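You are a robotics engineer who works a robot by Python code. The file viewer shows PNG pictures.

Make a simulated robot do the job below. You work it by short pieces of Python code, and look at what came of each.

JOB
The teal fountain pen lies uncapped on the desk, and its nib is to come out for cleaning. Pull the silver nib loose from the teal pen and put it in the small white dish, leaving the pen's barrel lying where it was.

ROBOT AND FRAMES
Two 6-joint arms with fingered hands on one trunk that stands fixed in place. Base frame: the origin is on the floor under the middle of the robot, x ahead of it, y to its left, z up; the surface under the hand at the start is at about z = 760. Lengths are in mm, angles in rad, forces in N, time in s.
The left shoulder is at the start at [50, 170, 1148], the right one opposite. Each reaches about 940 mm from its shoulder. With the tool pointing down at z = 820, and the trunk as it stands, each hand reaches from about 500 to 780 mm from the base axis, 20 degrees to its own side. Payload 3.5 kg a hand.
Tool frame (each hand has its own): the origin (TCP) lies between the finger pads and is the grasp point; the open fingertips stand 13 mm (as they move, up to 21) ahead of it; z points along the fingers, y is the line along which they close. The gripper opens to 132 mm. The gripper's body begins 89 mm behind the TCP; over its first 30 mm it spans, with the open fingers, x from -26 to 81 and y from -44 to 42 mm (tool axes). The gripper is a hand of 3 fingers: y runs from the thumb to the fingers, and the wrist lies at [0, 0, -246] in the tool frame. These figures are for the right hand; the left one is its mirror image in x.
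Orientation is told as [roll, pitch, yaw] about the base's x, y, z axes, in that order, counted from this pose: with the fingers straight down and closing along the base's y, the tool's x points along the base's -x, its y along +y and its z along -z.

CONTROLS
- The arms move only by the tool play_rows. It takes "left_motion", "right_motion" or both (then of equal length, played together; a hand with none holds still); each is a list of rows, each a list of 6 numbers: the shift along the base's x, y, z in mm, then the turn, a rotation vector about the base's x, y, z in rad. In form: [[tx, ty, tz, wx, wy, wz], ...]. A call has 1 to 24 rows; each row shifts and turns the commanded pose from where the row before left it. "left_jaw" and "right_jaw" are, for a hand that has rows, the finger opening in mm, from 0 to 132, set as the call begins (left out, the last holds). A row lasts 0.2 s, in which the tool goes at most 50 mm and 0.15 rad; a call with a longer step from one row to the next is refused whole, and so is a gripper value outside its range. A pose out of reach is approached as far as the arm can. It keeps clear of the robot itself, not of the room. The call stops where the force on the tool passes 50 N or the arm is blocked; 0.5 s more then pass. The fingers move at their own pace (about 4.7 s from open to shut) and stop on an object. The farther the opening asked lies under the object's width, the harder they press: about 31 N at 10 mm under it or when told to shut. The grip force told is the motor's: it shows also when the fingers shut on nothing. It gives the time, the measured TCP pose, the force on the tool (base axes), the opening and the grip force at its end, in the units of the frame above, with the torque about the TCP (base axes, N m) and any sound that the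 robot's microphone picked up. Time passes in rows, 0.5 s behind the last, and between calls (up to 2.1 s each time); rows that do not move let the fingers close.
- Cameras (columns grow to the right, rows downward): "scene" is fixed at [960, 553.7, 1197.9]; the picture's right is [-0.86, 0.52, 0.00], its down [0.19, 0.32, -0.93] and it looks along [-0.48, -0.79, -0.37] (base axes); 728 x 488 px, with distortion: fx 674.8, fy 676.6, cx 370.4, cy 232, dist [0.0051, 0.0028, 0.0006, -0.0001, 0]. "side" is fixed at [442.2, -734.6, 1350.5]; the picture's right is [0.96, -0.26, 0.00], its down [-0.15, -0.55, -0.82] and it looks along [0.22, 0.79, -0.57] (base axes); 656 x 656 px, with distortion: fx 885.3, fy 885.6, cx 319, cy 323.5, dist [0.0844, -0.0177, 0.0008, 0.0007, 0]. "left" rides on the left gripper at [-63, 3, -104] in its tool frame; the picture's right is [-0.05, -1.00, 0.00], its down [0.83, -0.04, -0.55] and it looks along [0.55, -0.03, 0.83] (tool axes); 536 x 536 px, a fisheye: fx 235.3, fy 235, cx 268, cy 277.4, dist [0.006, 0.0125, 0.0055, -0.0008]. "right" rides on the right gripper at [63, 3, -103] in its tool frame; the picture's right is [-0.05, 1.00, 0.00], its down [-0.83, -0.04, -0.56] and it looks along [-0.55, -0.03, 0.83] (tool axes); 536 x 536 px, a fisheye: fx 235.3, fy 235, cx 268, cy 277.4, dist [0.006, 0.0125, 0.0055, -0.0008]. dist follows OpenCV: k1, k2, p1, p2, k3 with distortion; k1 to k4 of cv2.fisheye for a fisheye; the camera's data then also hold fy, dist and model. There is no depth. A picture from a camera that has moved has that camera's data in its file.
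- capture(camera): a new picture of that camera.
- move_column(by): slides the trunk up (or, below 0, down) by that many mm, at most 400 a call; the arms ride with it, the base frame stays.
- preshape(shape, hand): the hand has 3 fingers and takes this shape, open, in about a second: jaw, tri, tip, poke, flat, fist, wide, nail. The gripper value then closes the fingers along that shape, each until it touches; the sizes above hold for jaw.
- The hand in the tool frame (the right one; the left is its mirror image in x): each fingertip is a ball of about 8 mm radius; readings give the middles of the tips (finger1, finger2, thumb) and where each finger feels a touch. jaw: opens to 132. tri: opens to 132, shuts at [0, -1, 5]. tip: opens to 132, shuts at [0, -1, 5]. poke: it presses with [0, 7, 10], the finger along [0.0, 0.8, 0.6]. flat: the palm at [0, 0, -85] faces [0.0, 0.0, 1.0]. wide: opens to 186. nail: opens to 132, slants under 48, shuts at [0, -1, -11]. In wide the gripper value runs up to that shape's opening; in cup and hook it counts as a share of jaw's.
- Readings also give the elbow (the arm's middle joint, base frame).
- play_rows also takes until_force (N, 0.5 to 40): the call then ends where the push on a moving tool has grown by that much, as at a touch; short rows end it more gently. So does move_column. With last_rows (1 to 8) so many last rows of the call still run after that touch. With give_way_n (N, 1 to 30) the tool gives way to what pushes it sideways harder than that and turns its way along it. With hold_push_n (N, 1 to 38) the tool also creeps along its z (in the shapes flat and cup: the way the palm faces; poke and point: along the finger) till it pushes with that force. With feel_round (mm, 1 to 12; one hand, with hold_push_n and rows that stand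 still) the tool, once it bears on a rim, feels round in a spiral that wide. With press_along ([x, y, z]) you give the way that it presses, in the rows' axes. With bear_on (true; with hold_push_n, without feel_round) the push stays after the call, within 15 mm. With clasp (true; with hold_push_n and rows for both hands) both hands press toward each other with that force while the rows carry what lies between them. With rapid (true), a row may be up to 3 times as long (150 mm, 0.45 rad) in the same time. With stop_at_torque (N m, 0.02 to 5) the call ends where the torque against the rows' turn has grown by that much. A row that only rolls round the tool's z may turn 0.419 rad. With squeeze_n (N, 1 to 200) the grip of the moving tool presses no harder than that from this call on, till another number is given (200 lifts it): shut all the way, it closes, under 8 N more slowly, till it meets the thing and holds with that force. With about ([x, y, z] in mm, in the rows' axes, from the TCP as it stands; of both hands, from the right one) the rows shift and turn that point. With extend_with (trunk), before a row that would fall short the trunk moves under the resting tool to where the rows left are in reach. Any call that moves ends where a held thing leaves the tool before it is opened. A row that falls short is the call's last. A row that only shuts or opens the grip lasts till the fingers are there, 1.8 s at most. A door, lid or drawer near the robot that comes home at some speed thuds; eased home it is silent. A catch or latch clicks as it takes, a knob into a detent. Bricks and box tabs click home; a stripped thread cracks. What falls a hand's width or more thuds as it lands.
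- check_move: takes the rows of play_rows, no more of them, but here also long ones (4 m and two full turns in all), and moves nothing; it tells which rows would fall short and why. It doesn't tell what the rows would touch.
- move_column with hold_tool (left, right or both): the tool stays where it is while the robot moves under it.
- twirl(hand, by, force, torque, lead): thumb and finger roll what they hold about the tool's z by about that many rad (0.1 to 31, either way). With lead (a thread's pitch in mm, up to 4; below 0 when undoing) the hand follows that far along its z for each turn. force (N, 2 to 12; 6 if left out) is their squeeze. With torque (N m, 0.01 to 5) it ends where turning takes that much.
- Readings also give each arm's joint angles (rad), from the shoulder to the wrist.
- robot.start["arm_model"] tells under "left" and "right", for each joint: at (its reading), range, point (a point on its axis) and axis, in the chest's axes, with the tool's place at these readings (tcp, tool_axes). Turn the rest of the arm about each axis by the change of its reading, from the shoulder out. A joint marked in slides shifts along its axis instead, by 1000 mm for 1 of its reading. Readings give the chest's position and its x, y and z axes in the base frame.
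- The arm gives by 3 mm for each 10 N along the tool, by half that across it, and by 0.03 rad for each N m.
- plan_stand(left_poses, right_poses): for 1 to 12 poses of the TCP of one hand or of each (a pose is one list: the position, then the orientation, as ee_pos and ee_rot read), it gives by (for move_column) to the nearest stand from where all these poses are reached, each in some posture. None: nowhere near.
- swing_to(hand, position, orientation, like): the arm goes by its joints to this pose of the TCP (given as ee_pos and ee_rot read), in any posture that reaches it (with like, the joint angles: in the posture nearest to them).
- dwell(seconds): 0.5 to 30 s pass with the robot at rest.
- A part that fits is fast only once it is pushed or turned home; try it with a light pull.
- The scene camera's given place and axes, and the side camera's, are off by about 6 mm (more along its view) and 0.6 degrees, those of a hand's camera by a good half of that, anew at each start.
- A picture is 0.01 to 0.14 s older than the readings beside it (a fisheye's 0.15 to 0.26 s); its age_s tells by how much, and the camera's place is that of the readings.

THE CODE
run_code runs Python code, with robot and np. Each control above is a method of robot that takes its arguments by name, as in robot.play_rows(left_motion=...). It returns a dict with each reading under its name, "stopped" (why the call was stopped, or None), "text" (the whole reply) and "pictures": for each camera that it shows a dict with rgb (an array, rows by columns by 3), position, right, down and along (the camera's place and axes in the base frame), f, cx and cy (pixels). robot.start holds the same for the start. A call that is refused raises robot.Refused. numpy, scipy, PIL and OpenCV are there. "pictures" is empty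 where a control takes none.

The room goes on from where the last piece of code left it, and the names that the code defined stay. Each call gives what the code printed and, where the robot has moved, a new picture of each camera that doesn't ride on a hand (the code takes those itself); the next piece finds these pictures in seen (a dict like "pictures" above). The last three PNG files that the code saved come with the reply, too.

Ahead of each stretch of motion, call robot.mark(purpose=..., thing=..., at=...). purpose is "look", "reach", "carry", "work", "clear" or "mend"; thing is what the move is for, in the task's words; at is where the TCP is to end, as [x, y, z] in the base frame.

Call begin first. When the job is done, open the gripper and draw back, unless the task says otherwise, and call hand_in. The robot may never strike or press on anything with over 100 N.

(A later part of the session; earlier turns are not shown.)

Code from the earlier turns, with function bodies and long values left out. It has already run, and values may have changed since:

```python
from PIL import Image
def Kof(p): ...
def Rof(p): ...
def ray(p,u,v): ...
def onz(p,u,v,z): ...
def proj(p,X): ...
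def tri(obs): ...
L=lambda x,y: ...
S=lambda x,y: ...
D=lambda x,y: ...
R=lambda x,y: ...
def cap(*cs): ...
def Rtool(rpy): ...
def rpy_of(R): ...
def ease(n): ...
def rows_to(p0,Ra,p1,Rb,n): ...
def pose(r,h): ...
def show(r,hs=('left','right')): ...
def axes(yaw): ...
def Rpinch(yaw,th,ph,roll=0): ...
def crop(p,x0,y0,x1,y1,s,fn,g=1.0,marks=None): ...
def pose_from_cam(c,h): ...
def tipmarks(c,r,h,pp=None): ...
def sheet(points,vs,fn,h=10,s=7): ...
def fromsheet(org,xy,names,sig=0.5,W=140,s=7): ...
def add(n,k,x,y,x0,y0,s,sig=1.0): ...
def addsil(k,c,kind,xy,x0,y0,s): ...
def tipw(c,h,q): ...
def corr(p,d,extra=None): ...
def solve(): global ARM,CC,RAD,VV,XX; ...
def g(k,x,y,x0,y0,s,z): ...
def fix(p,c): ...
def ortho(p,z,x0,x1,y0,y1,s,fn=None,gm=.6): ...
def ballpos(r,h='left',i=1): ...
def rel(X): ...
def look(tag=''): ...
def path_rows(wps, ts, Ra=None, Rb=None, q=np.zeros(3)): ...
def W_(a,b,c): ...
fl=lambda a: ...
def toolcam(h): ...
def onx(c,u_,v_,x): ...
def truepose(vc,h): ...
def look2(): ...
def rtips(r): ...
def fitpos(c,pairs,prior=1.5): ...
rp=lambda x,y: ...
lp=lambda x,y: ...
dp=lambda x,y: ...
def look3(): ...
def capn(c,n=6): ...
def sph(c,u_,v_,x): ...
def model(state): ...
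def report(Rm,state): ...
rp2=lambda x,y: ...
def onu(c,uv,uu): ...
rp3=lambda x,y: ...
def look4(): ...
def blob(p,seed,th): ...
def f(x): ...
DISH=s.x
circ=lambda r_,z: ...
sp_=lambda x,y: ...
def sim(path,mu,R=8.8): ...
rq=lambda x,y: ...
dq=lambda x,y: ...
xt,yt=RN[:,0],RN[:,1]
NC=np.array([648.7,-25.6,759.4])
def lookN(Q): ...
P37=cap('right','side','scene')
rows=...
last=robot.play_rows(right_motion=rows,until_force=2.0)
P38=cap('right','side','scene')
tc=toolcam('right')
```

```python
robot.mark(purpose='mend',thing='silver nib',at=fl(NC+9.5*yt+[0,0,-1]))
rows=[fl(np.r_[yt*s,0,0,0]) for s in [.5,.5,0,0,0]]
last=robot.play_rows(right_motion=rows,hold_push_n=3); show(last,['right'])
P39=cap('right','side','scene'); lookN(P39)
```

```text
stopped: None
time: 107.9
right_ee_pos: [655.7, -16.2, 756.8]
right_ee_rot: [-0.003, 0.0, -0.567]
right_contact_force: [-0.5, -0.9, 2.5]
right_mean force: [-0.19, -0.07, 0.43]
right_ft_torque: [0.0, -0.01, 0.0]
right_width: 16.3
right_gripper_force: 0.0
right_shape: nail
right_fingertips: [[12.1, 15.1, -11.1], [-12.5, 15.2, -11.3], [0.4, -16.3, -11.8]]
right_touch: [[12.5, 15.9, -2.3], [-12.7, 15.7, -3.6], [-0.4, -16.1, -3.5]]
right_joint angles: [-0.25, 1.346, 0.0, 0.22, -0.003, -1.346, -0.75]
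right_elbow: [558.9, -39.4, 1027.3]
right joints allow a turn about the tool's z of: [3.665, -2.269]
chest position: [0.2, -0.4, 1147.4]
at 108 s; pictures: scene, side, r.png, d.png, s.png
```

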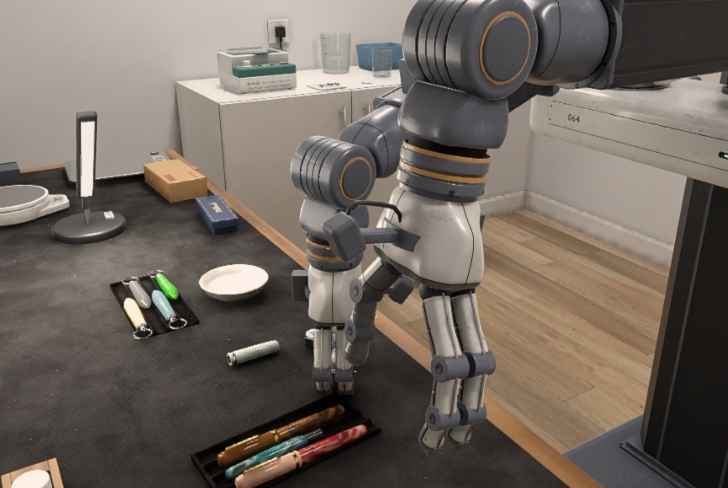

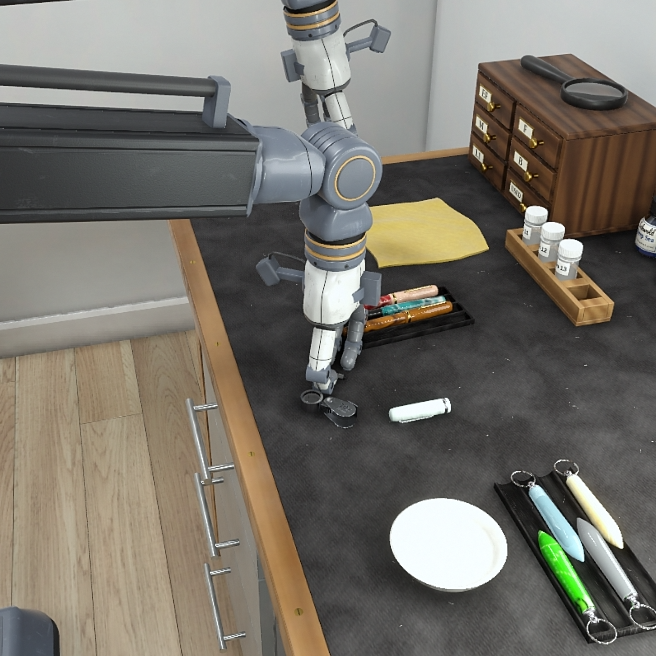

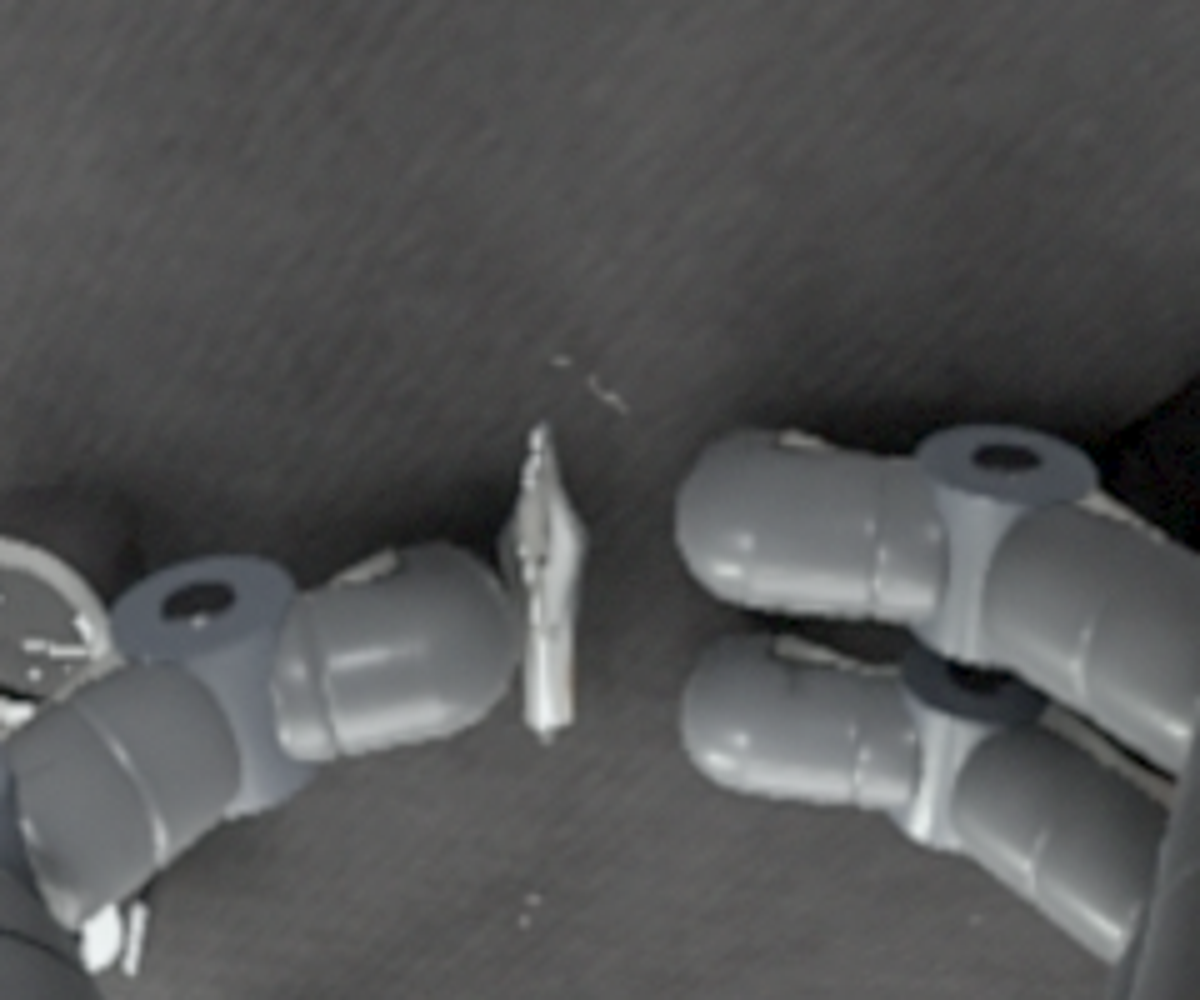

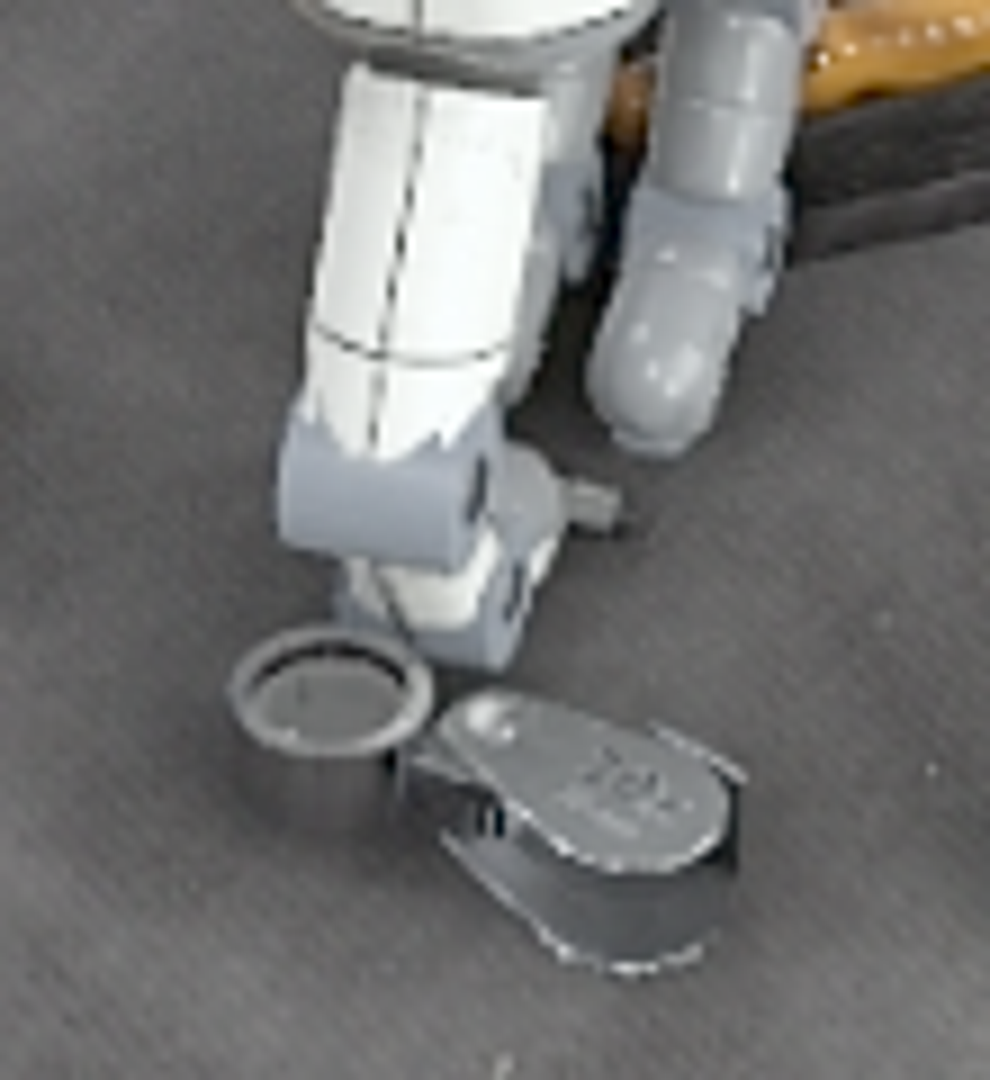

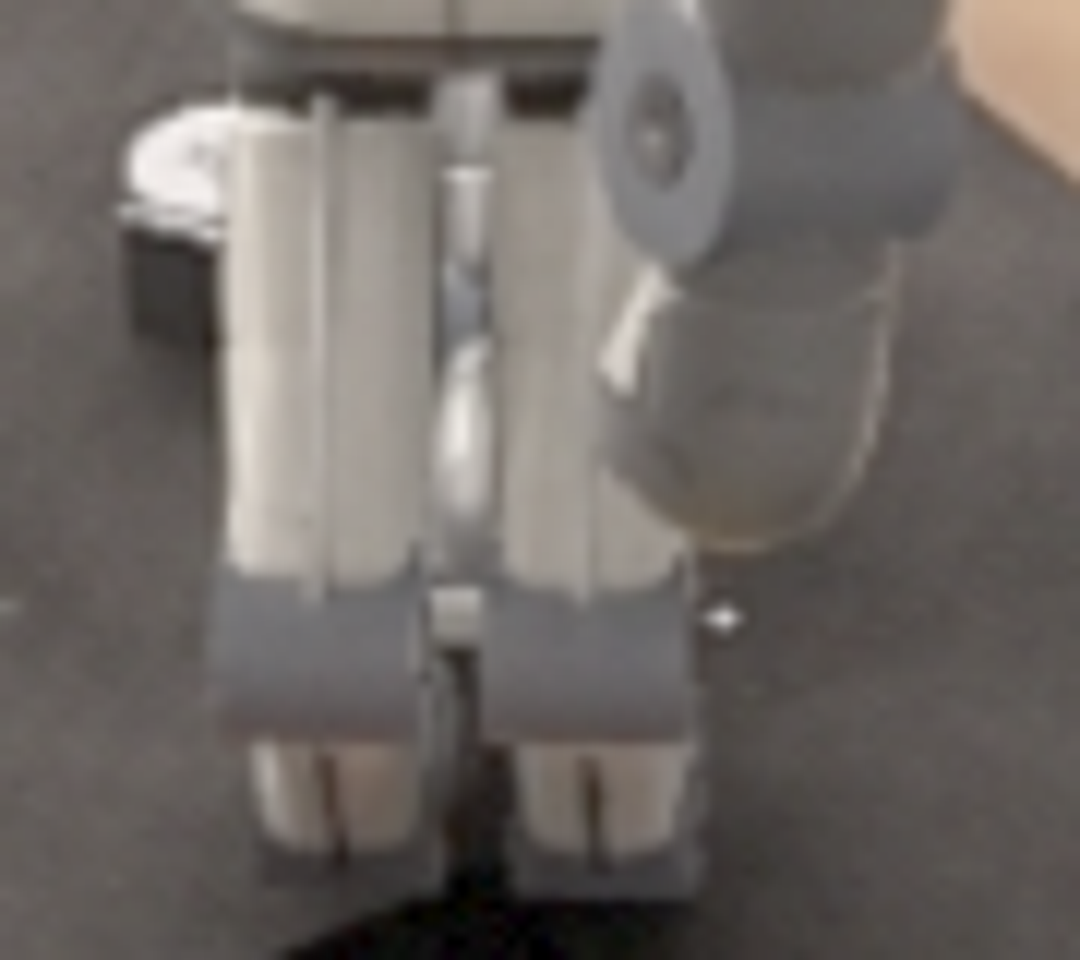

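```python
last=robot.play_rows(right_motion=[[0]*6]*8,right_jaw=0,squeeze_n=5,hold_push_n=3); show(last,['right'])
P40=cap('right','side','scene'); lookN(P40)
```

```text
stopped: None
time: 110.9
right_ee_pos: [655.6, -16.0, 756.7]
right_ee_rot: [-0.003, 0.0, -0.567]
right_contact_force: [-0.5, 1.3, 3.9]
right_mean force: [0.11, 0.62, 2.55]
right_ft_torque: [0.02, -0.02, 0.02]
right_width: 3.6
right_gripper_force: 4.9
right_shape: nail
right_fingertips: [[12.1, 8.6, -10.5], [-11.7, 8.4, -11.7], [0.1, -9.6, -13.2]]
right_touch: [[10.1, 3.0, -6.8], [-11.4, 3.5, -5.9], [0.1, -4.5, -7.8]]
right_joint angles: [-0.25, 1.344, 0.0, 0.22, -0.003, -1.346, -0.752]
right_elbow: [559.6, -37.5, 1027.9]
right joints allow a turn about the tool's z of: [3.665, -2.269]
chest position: [0.0, -0.4, 1147.4]
at 111 s; pictures: scene, side, r.png, d.png, s.png
```

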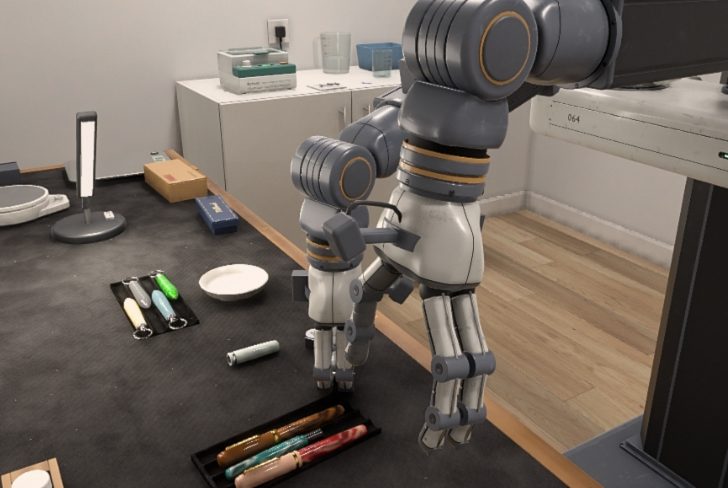

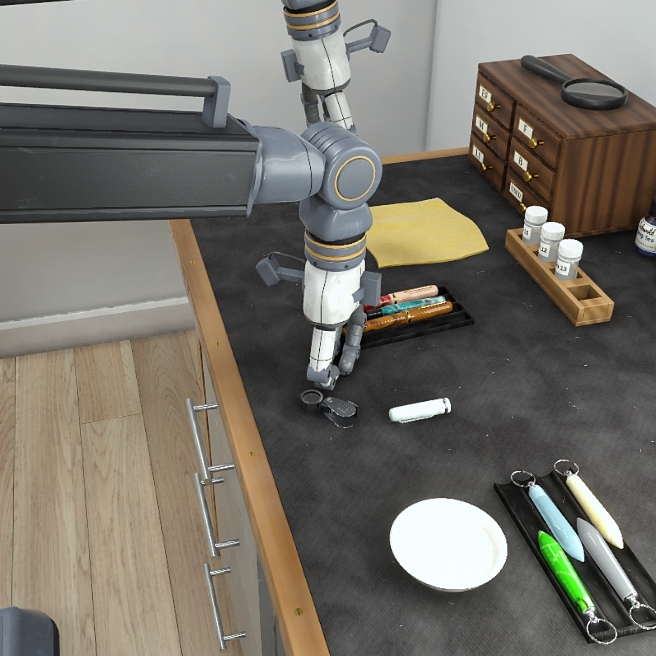

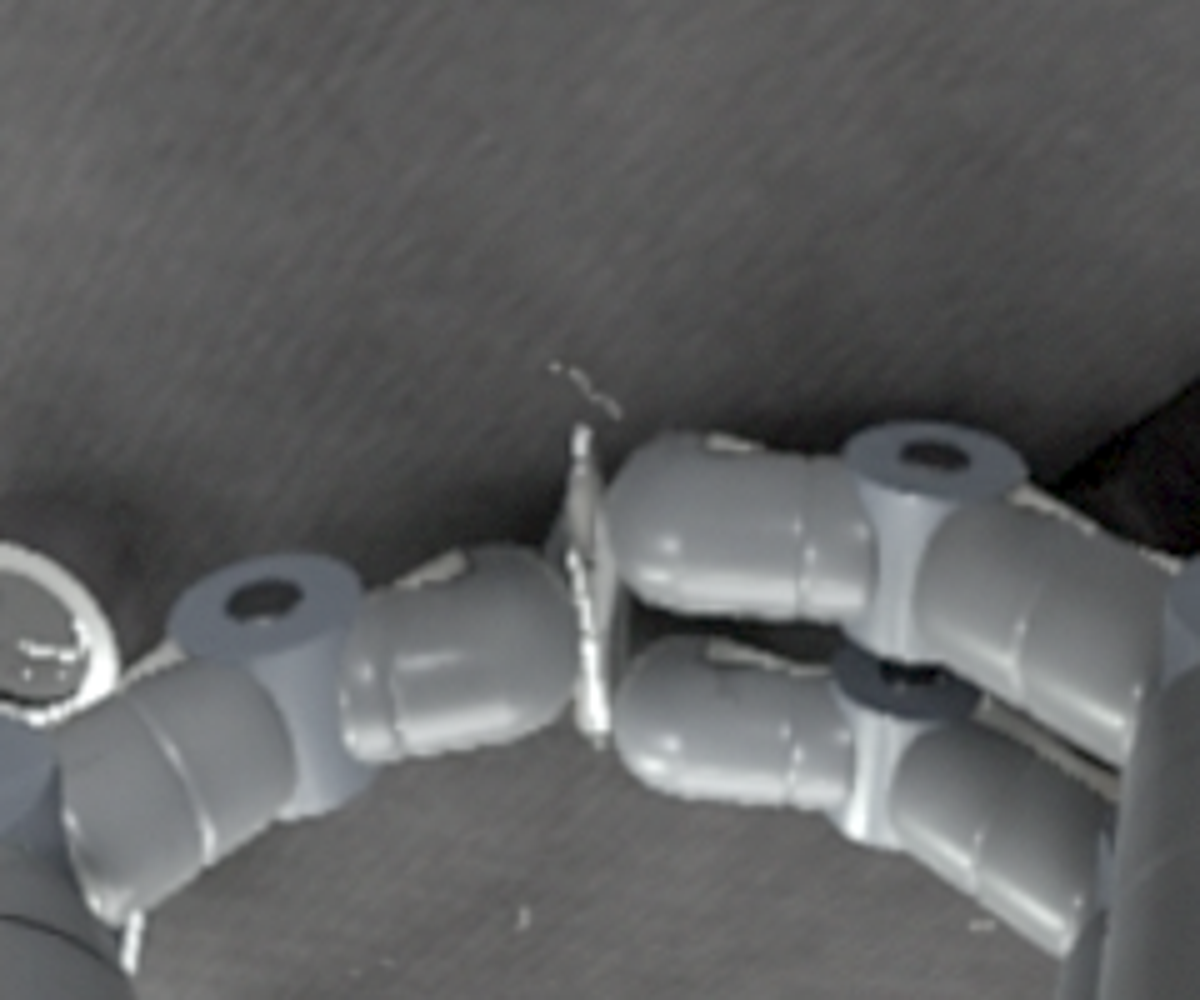

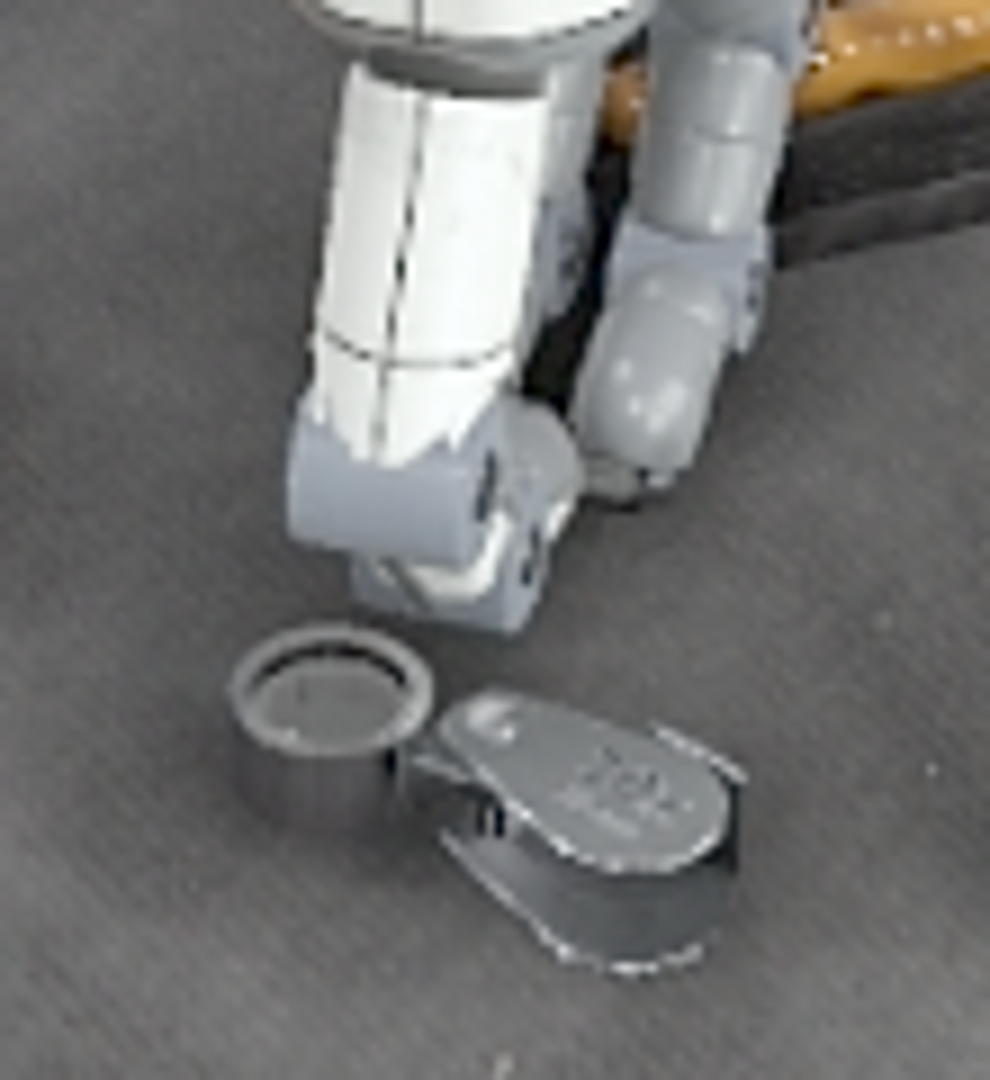

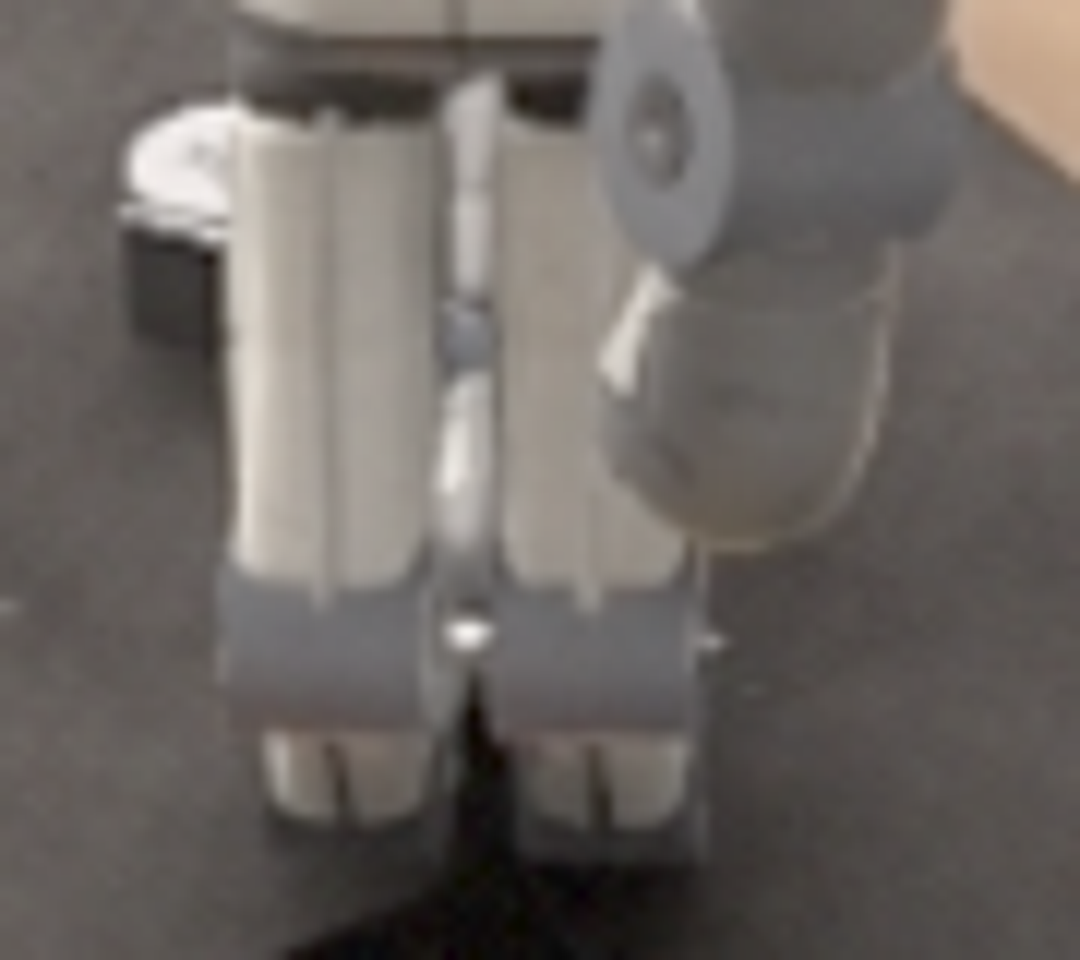

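```python
robot.mark(purpose='carry',thing='silver nib',at=[655.6,-16.0,775.0])
last=robot.play_rows(right_motion=[[0,0,d,0,0,0] for d in (2,5,7,4)]); show(last,['right'])
P41=cap('right','side','scene'); lookN(P41)
```

```text
stopped: None
time: 112.2
right_ee_pos: [654.7, -15.4, 772.6]
right_ee_rot: [-0.003, 0.0, -0.567]
right_contact_force: [0.2, 0.5, -0.4]
right_ft_torque: [-0.02, 0.0, 0.02]
right_width: 1.9
right_gripper_force: 5.3
right_shape: nail
right_fingertips: [[12.2, 8.3, -11.7], [-11.3, 8.2, -10.7], [-0.2, -10.5, -12.1]]
right_touch: [[7.4, 1.7, -6.5], [-9.3, 2.4, -5.6], [-0.7, -4.1, -5.5]]
right_joint angles: [-0.25, 1.37, 0.0, 0.215, -0.003, -1.372, -0.75]
right_elbow: [558.0, -40.3, 1041.0]
right joints allow a turn about the tool's z of: [3.665, -2.269]
chest position: [0.3, -0.4, 1147.3]
at 112 s; pictures: scene, side, r.png, d.png, s.png
```

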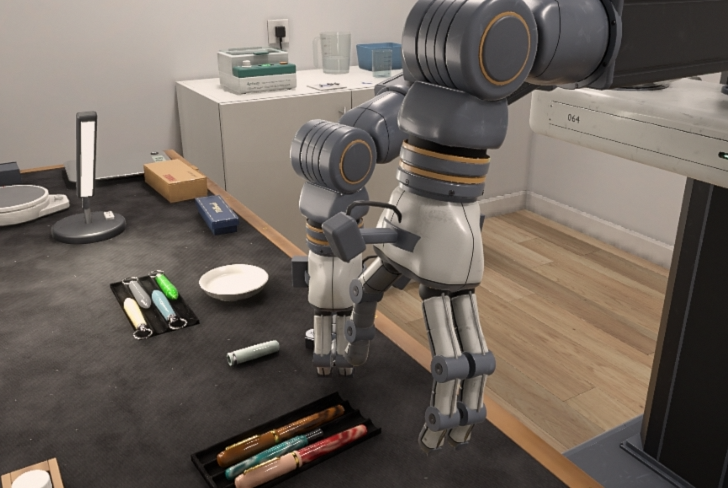

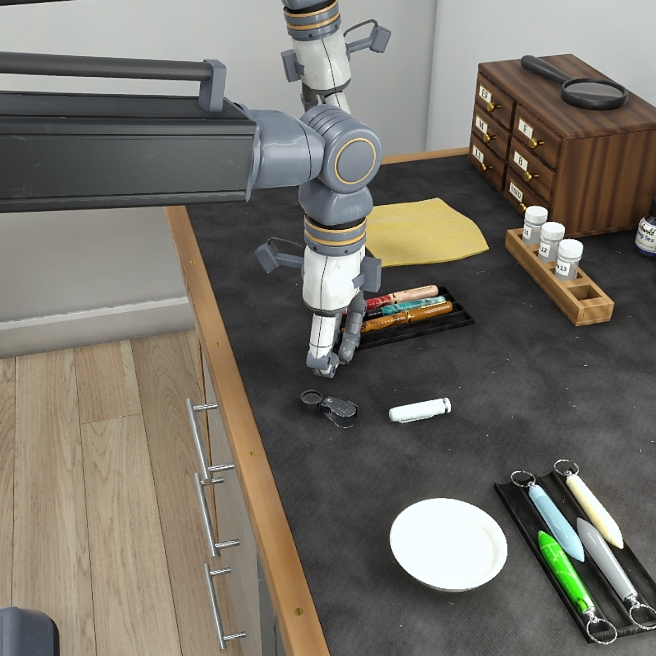

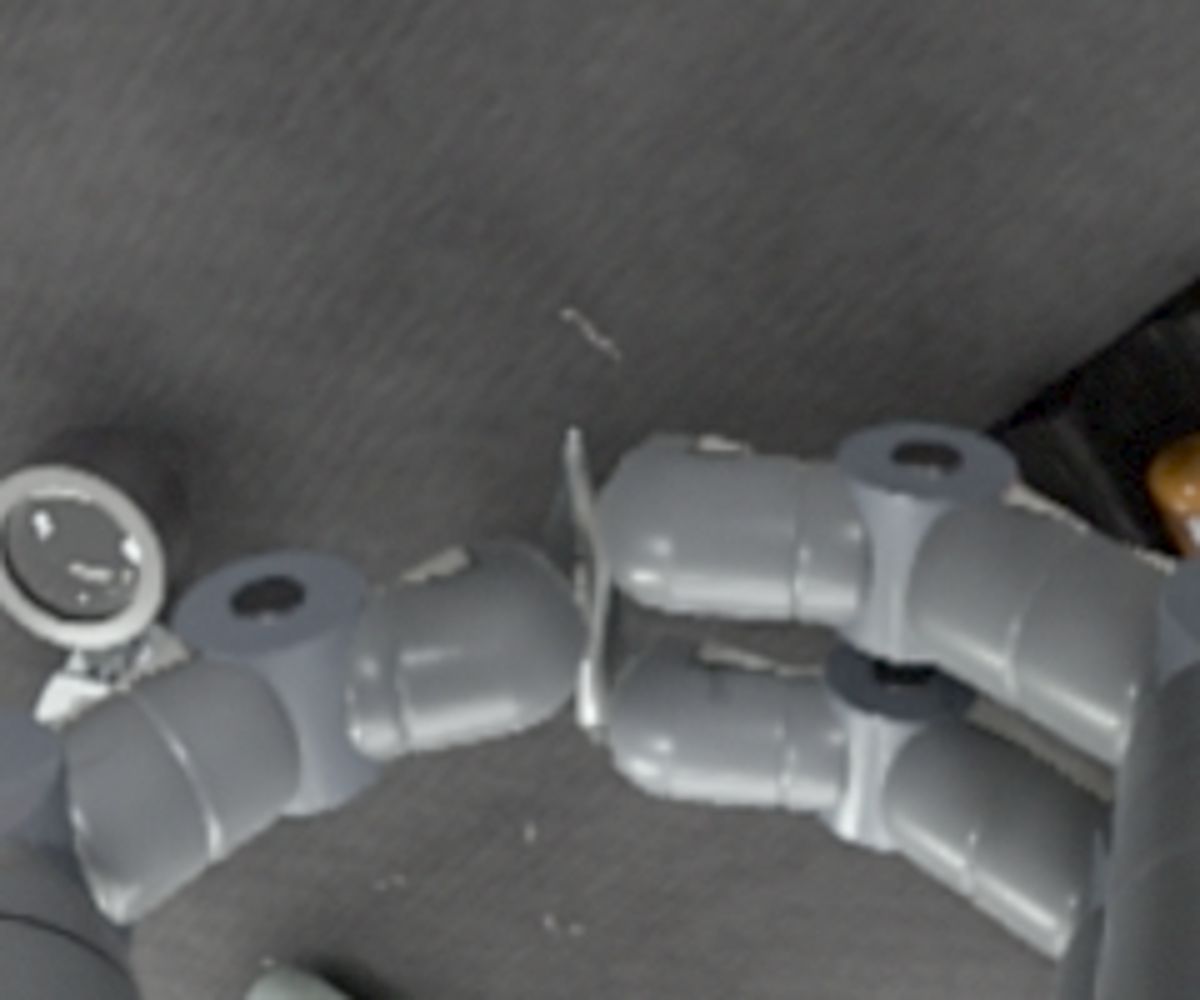

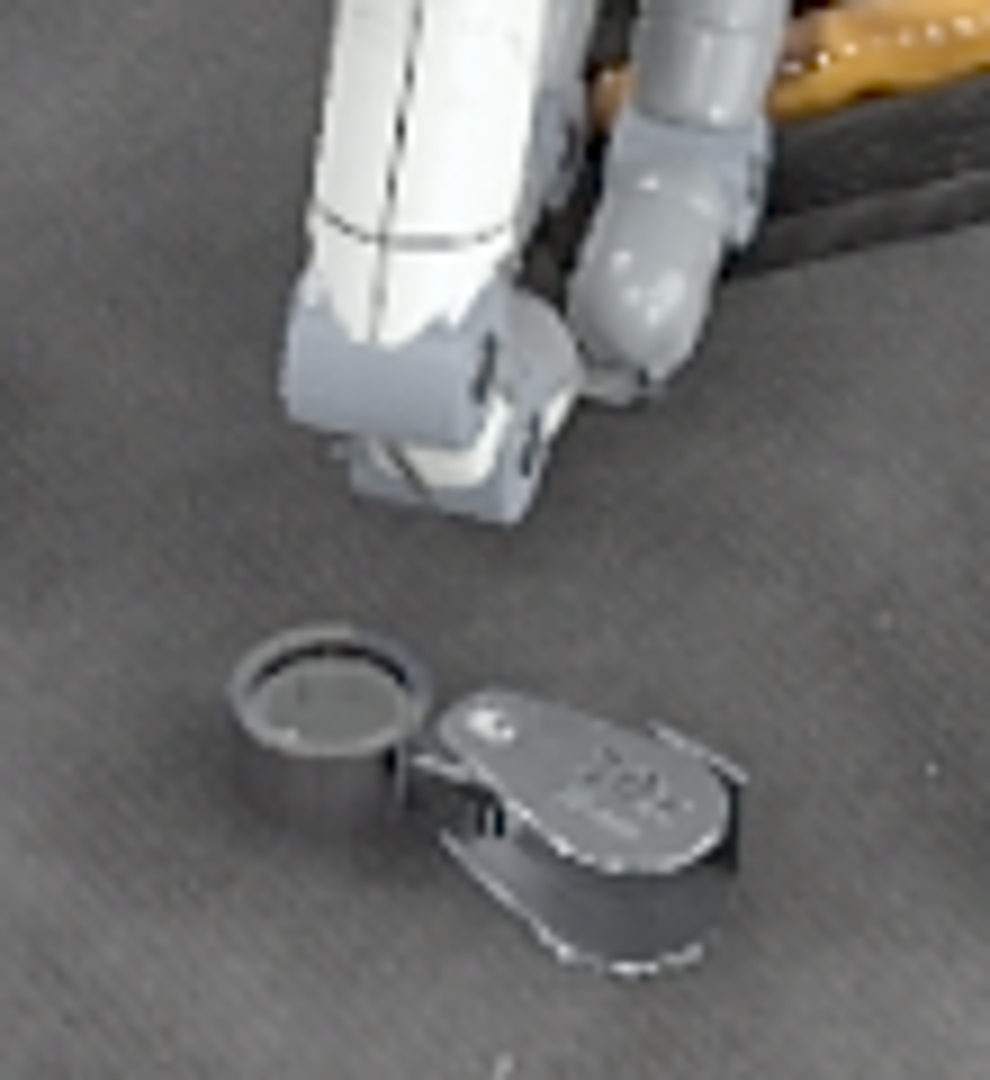

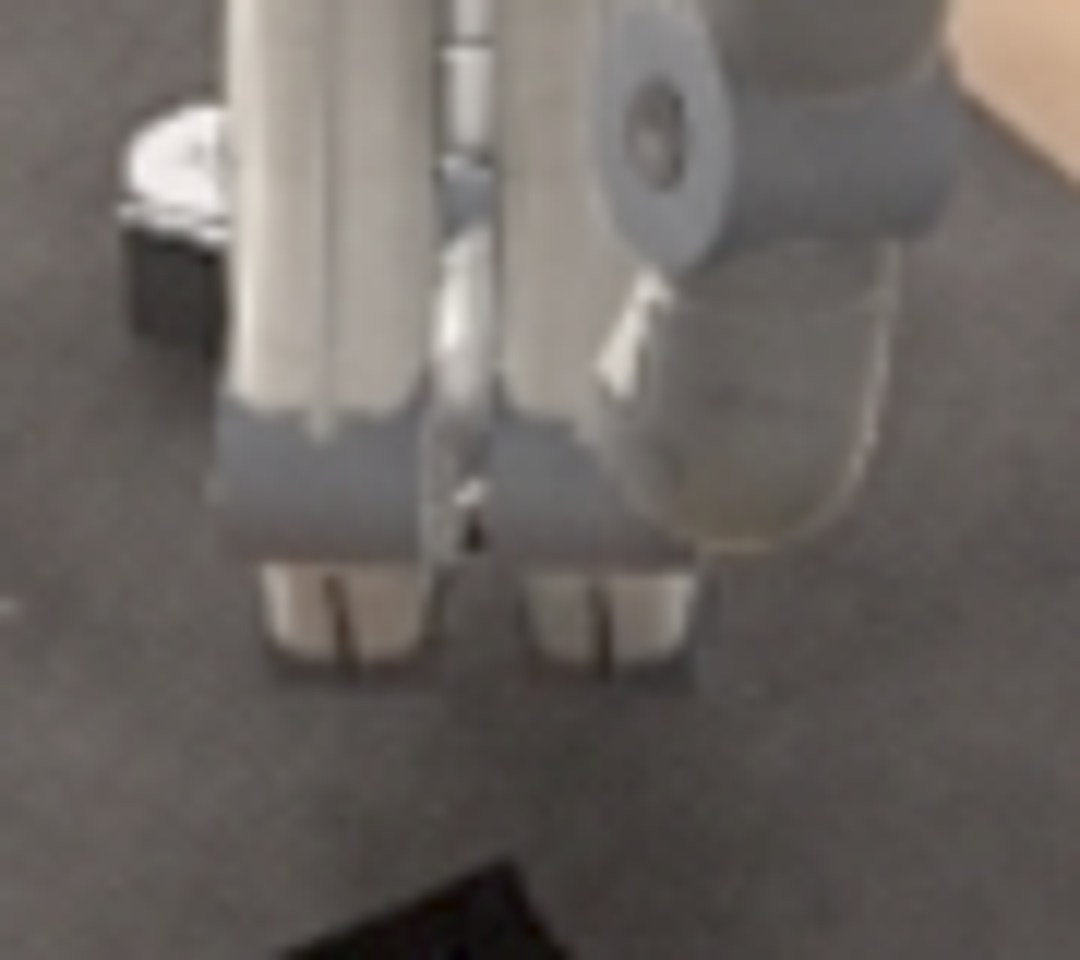

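```python
last=robot.dwell(seconds=1.0); show(last,['right'])
P42=cap('right','side')
def sbs(ps,x0,y0,x1,y1,s,fn,g=.6):
    ims=[np.array(Image.fromarray((255*(p['rgb']/255.)**g).astype(np.uint8)).crop((x0,y0,x1,y1)).resize((int((x1-x0)*s),int((y1-y0)*s)),Image.BICUBIC)) for p in ps]
    Image.fromarray(np.hstack(ims)).save(fn)
sbs([P40['right'],P41['right'],P42['right']],245,225,295,315,9,'r.png')
sbs([P41['side'],P42['side']],300,335,360,390,10,'d.png')
p0=np.array(last['right_ee_pos'])
wps=[p0,p0+[0,-4,12],[657,-80,793],[668,-200,796],[DISH[0],DISH[1],792]]
rowsC=path_rows(wps,[0,2,5,8,12])
print(np.round(rowsC,1)[:,:3]); print(robot.check_move(right_motion=rowsC+[[0,0,-30,0,0,0]])['text'])
```

```text
stopped: None
time: 113.2
right_ee_pos: [654.7, -15.4, 772.5]
right_ee_rot: [-0.003, 0.0, -0.567]
right_contact_force: [0.7, -1.4, -0.8]
right_mean force: [-0.03, -0.24, -0.1]
right_ft_torque: [0.02, 0.02, 0.03]
right_width: 1.9
right_gripper_force: 4.5
right_shape: nail
right_fingertips: [[12.2, 8.3, -11.7], [-11.3, 8.2, -10.7], [-0.2, -10.5, -12.1]]
right_touch: [[7.6, 2.2, -6.1], [-9.1, 2.4, -5.3], [-1.3, -3.7, -5.7]]
right_joint angles: [-0.25, 1.37, 0.0, 0.215, -0.003, -1.372, -0.75]
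right_elbow: [558.0, -40.3, 1041.0]
chest position: [0.3, -0.4, 1147.3]
[[  0.   -1.1   6.8]
 [  0.   -2.9   5.2]
 [  0.3 -11.3   3.6]
 [  0.8 -22.4   2.9]
 [  1.2 -26.9   2. ]
 [  2.8 -36.9   1.4]
 [  4.4 -45.7   1.1]
 [  3.8 -37.4   0.4]
 [  2.6 -26.7  -0.2]
 [  2.4 -23.7  -0.7]
 [  2.  -19.2  -1.2]
 [  1.5 -13.1  -1.8]]
every row is in reach
right fingertips at the last pose, as now bent (base frame): [[670.0, -271.0, 775.0], [690.0, -284.0, 774.0], [671.0, -293.0, 775.0]]
at 113 s; pictures: scene, side, r.png, d.png
```

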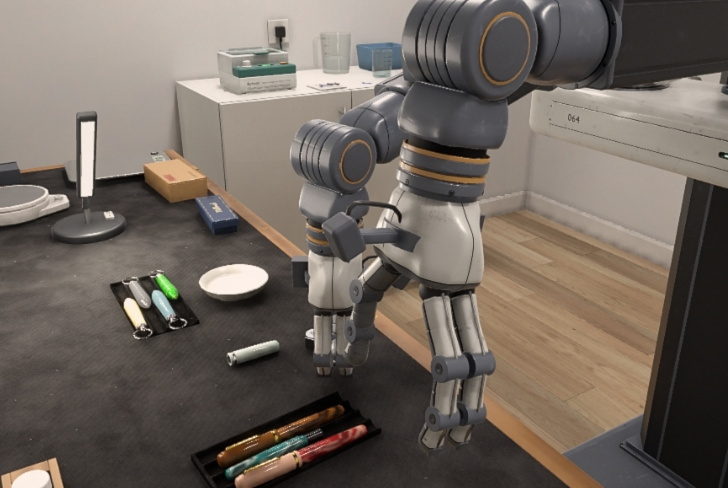

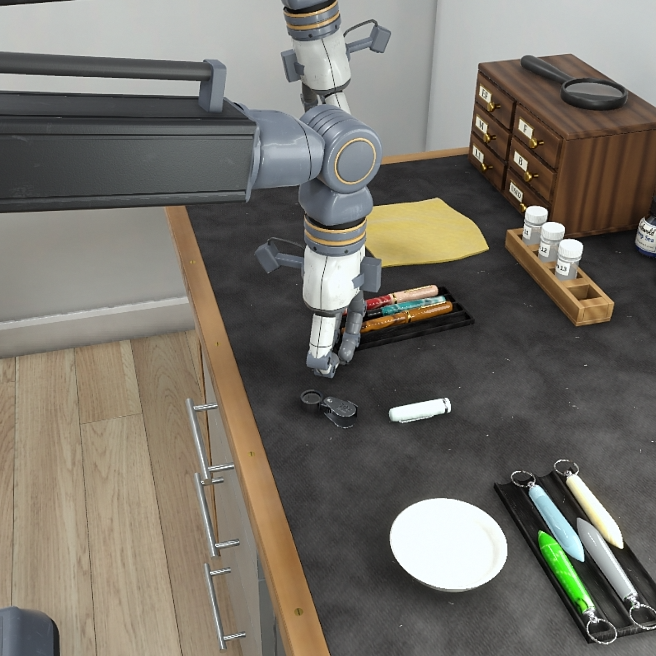

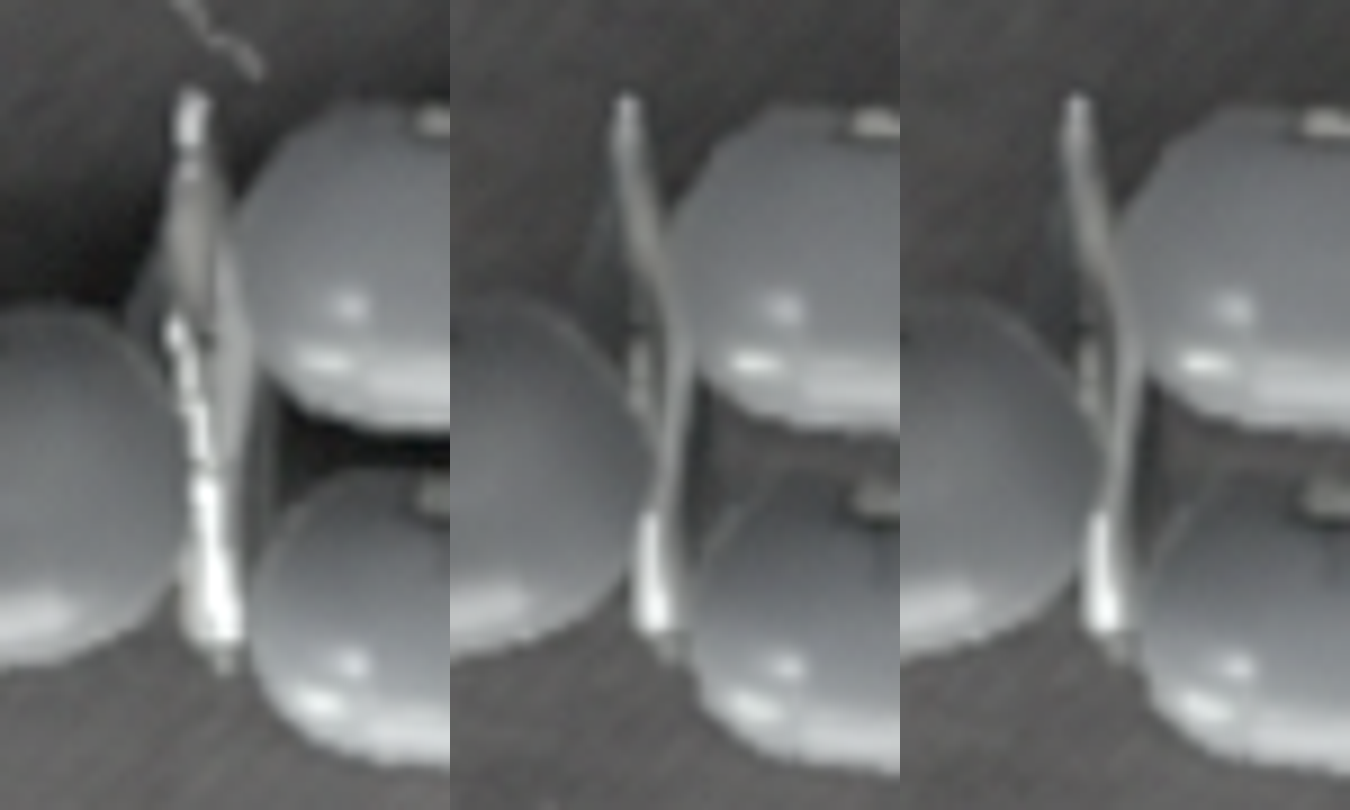

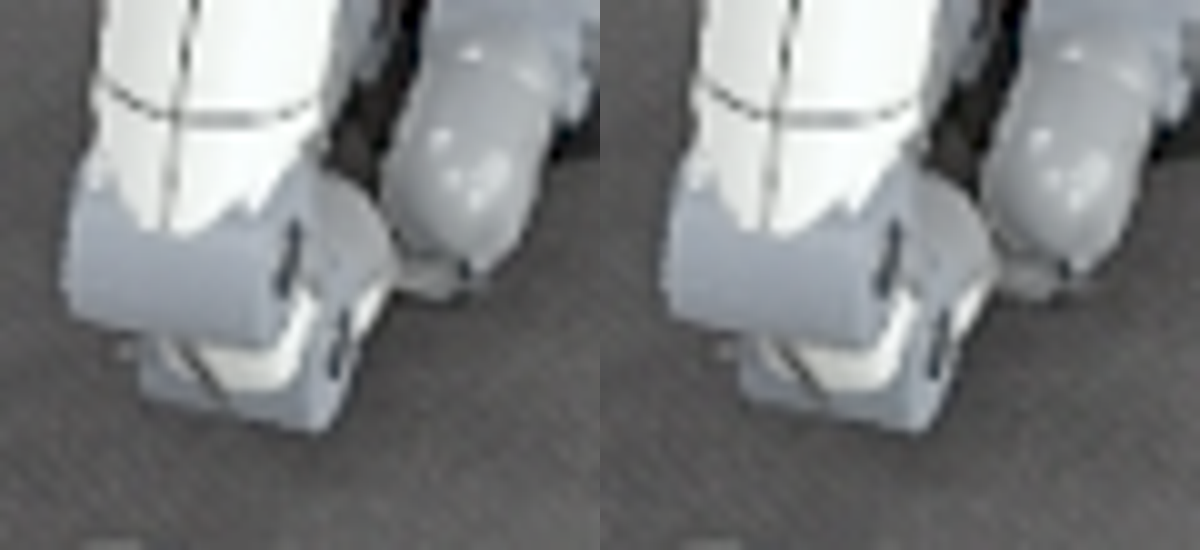

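```python
wps=[p0,p0+[0,-4,11],[657,-70,791],[668,-190,793],[675,-266,790],[DISH[0],DISH[1],780]]
rowsC=path_rows(wps,[0,2,6,10,14,17])
robot.mark(purpose='carry',thing='silver nib',at=[float(DISH[0]),float(DISH[1]),763.0])
last=robot.play_rows(right_motion=rowsC); show(last,['right'])
P43=cap('right','side','scene')
def lookD(Q):
    crop(Q['right'],130,130,410,390,4,'r.png',1.0)
    crop(Q['side'],375,460,525,610,7,'d.png',1.2)
    crop(Q['scene'],185,235,285,315,11,'s.png',1.0)
lookD(P43)
```

```text
stopped: None
time: 117.0
right_ee_pos: [675.4, -284.7, 780.5]
right_ee_rot: [-0.003, 0.0, -0.567]
right_contact_force: [0.0, -0.5, -0.9]
right_ft_torque: [0.0, 0.0, -0.01]
right_width: 1.7
right_gripper_force: 5.3
right_shape: nail
right_fingertips: [[12.0, 8.8, -10.7], [-11.3, 8.2, -10.7], [-0.2, -10.5, -12.1]]
right_touch: [[9.4, 2.2, -5.6], [-9.3, 2.0, -6.3], [1.0, -4.3, -5.3]]
right_joint angles: [0.18, 1.386, 0.0, 0.227, -0.003, -1.386, -1.18]
right_elbow: [580.1, -266.1, 1048.0]
right joints allow a turn about the tool's z of: [4.189, -1.745]
chest position: [0.3, -0.8, 1147.3]
at 117 s; pictures: scene, side, r.png, d.png, s.png
```

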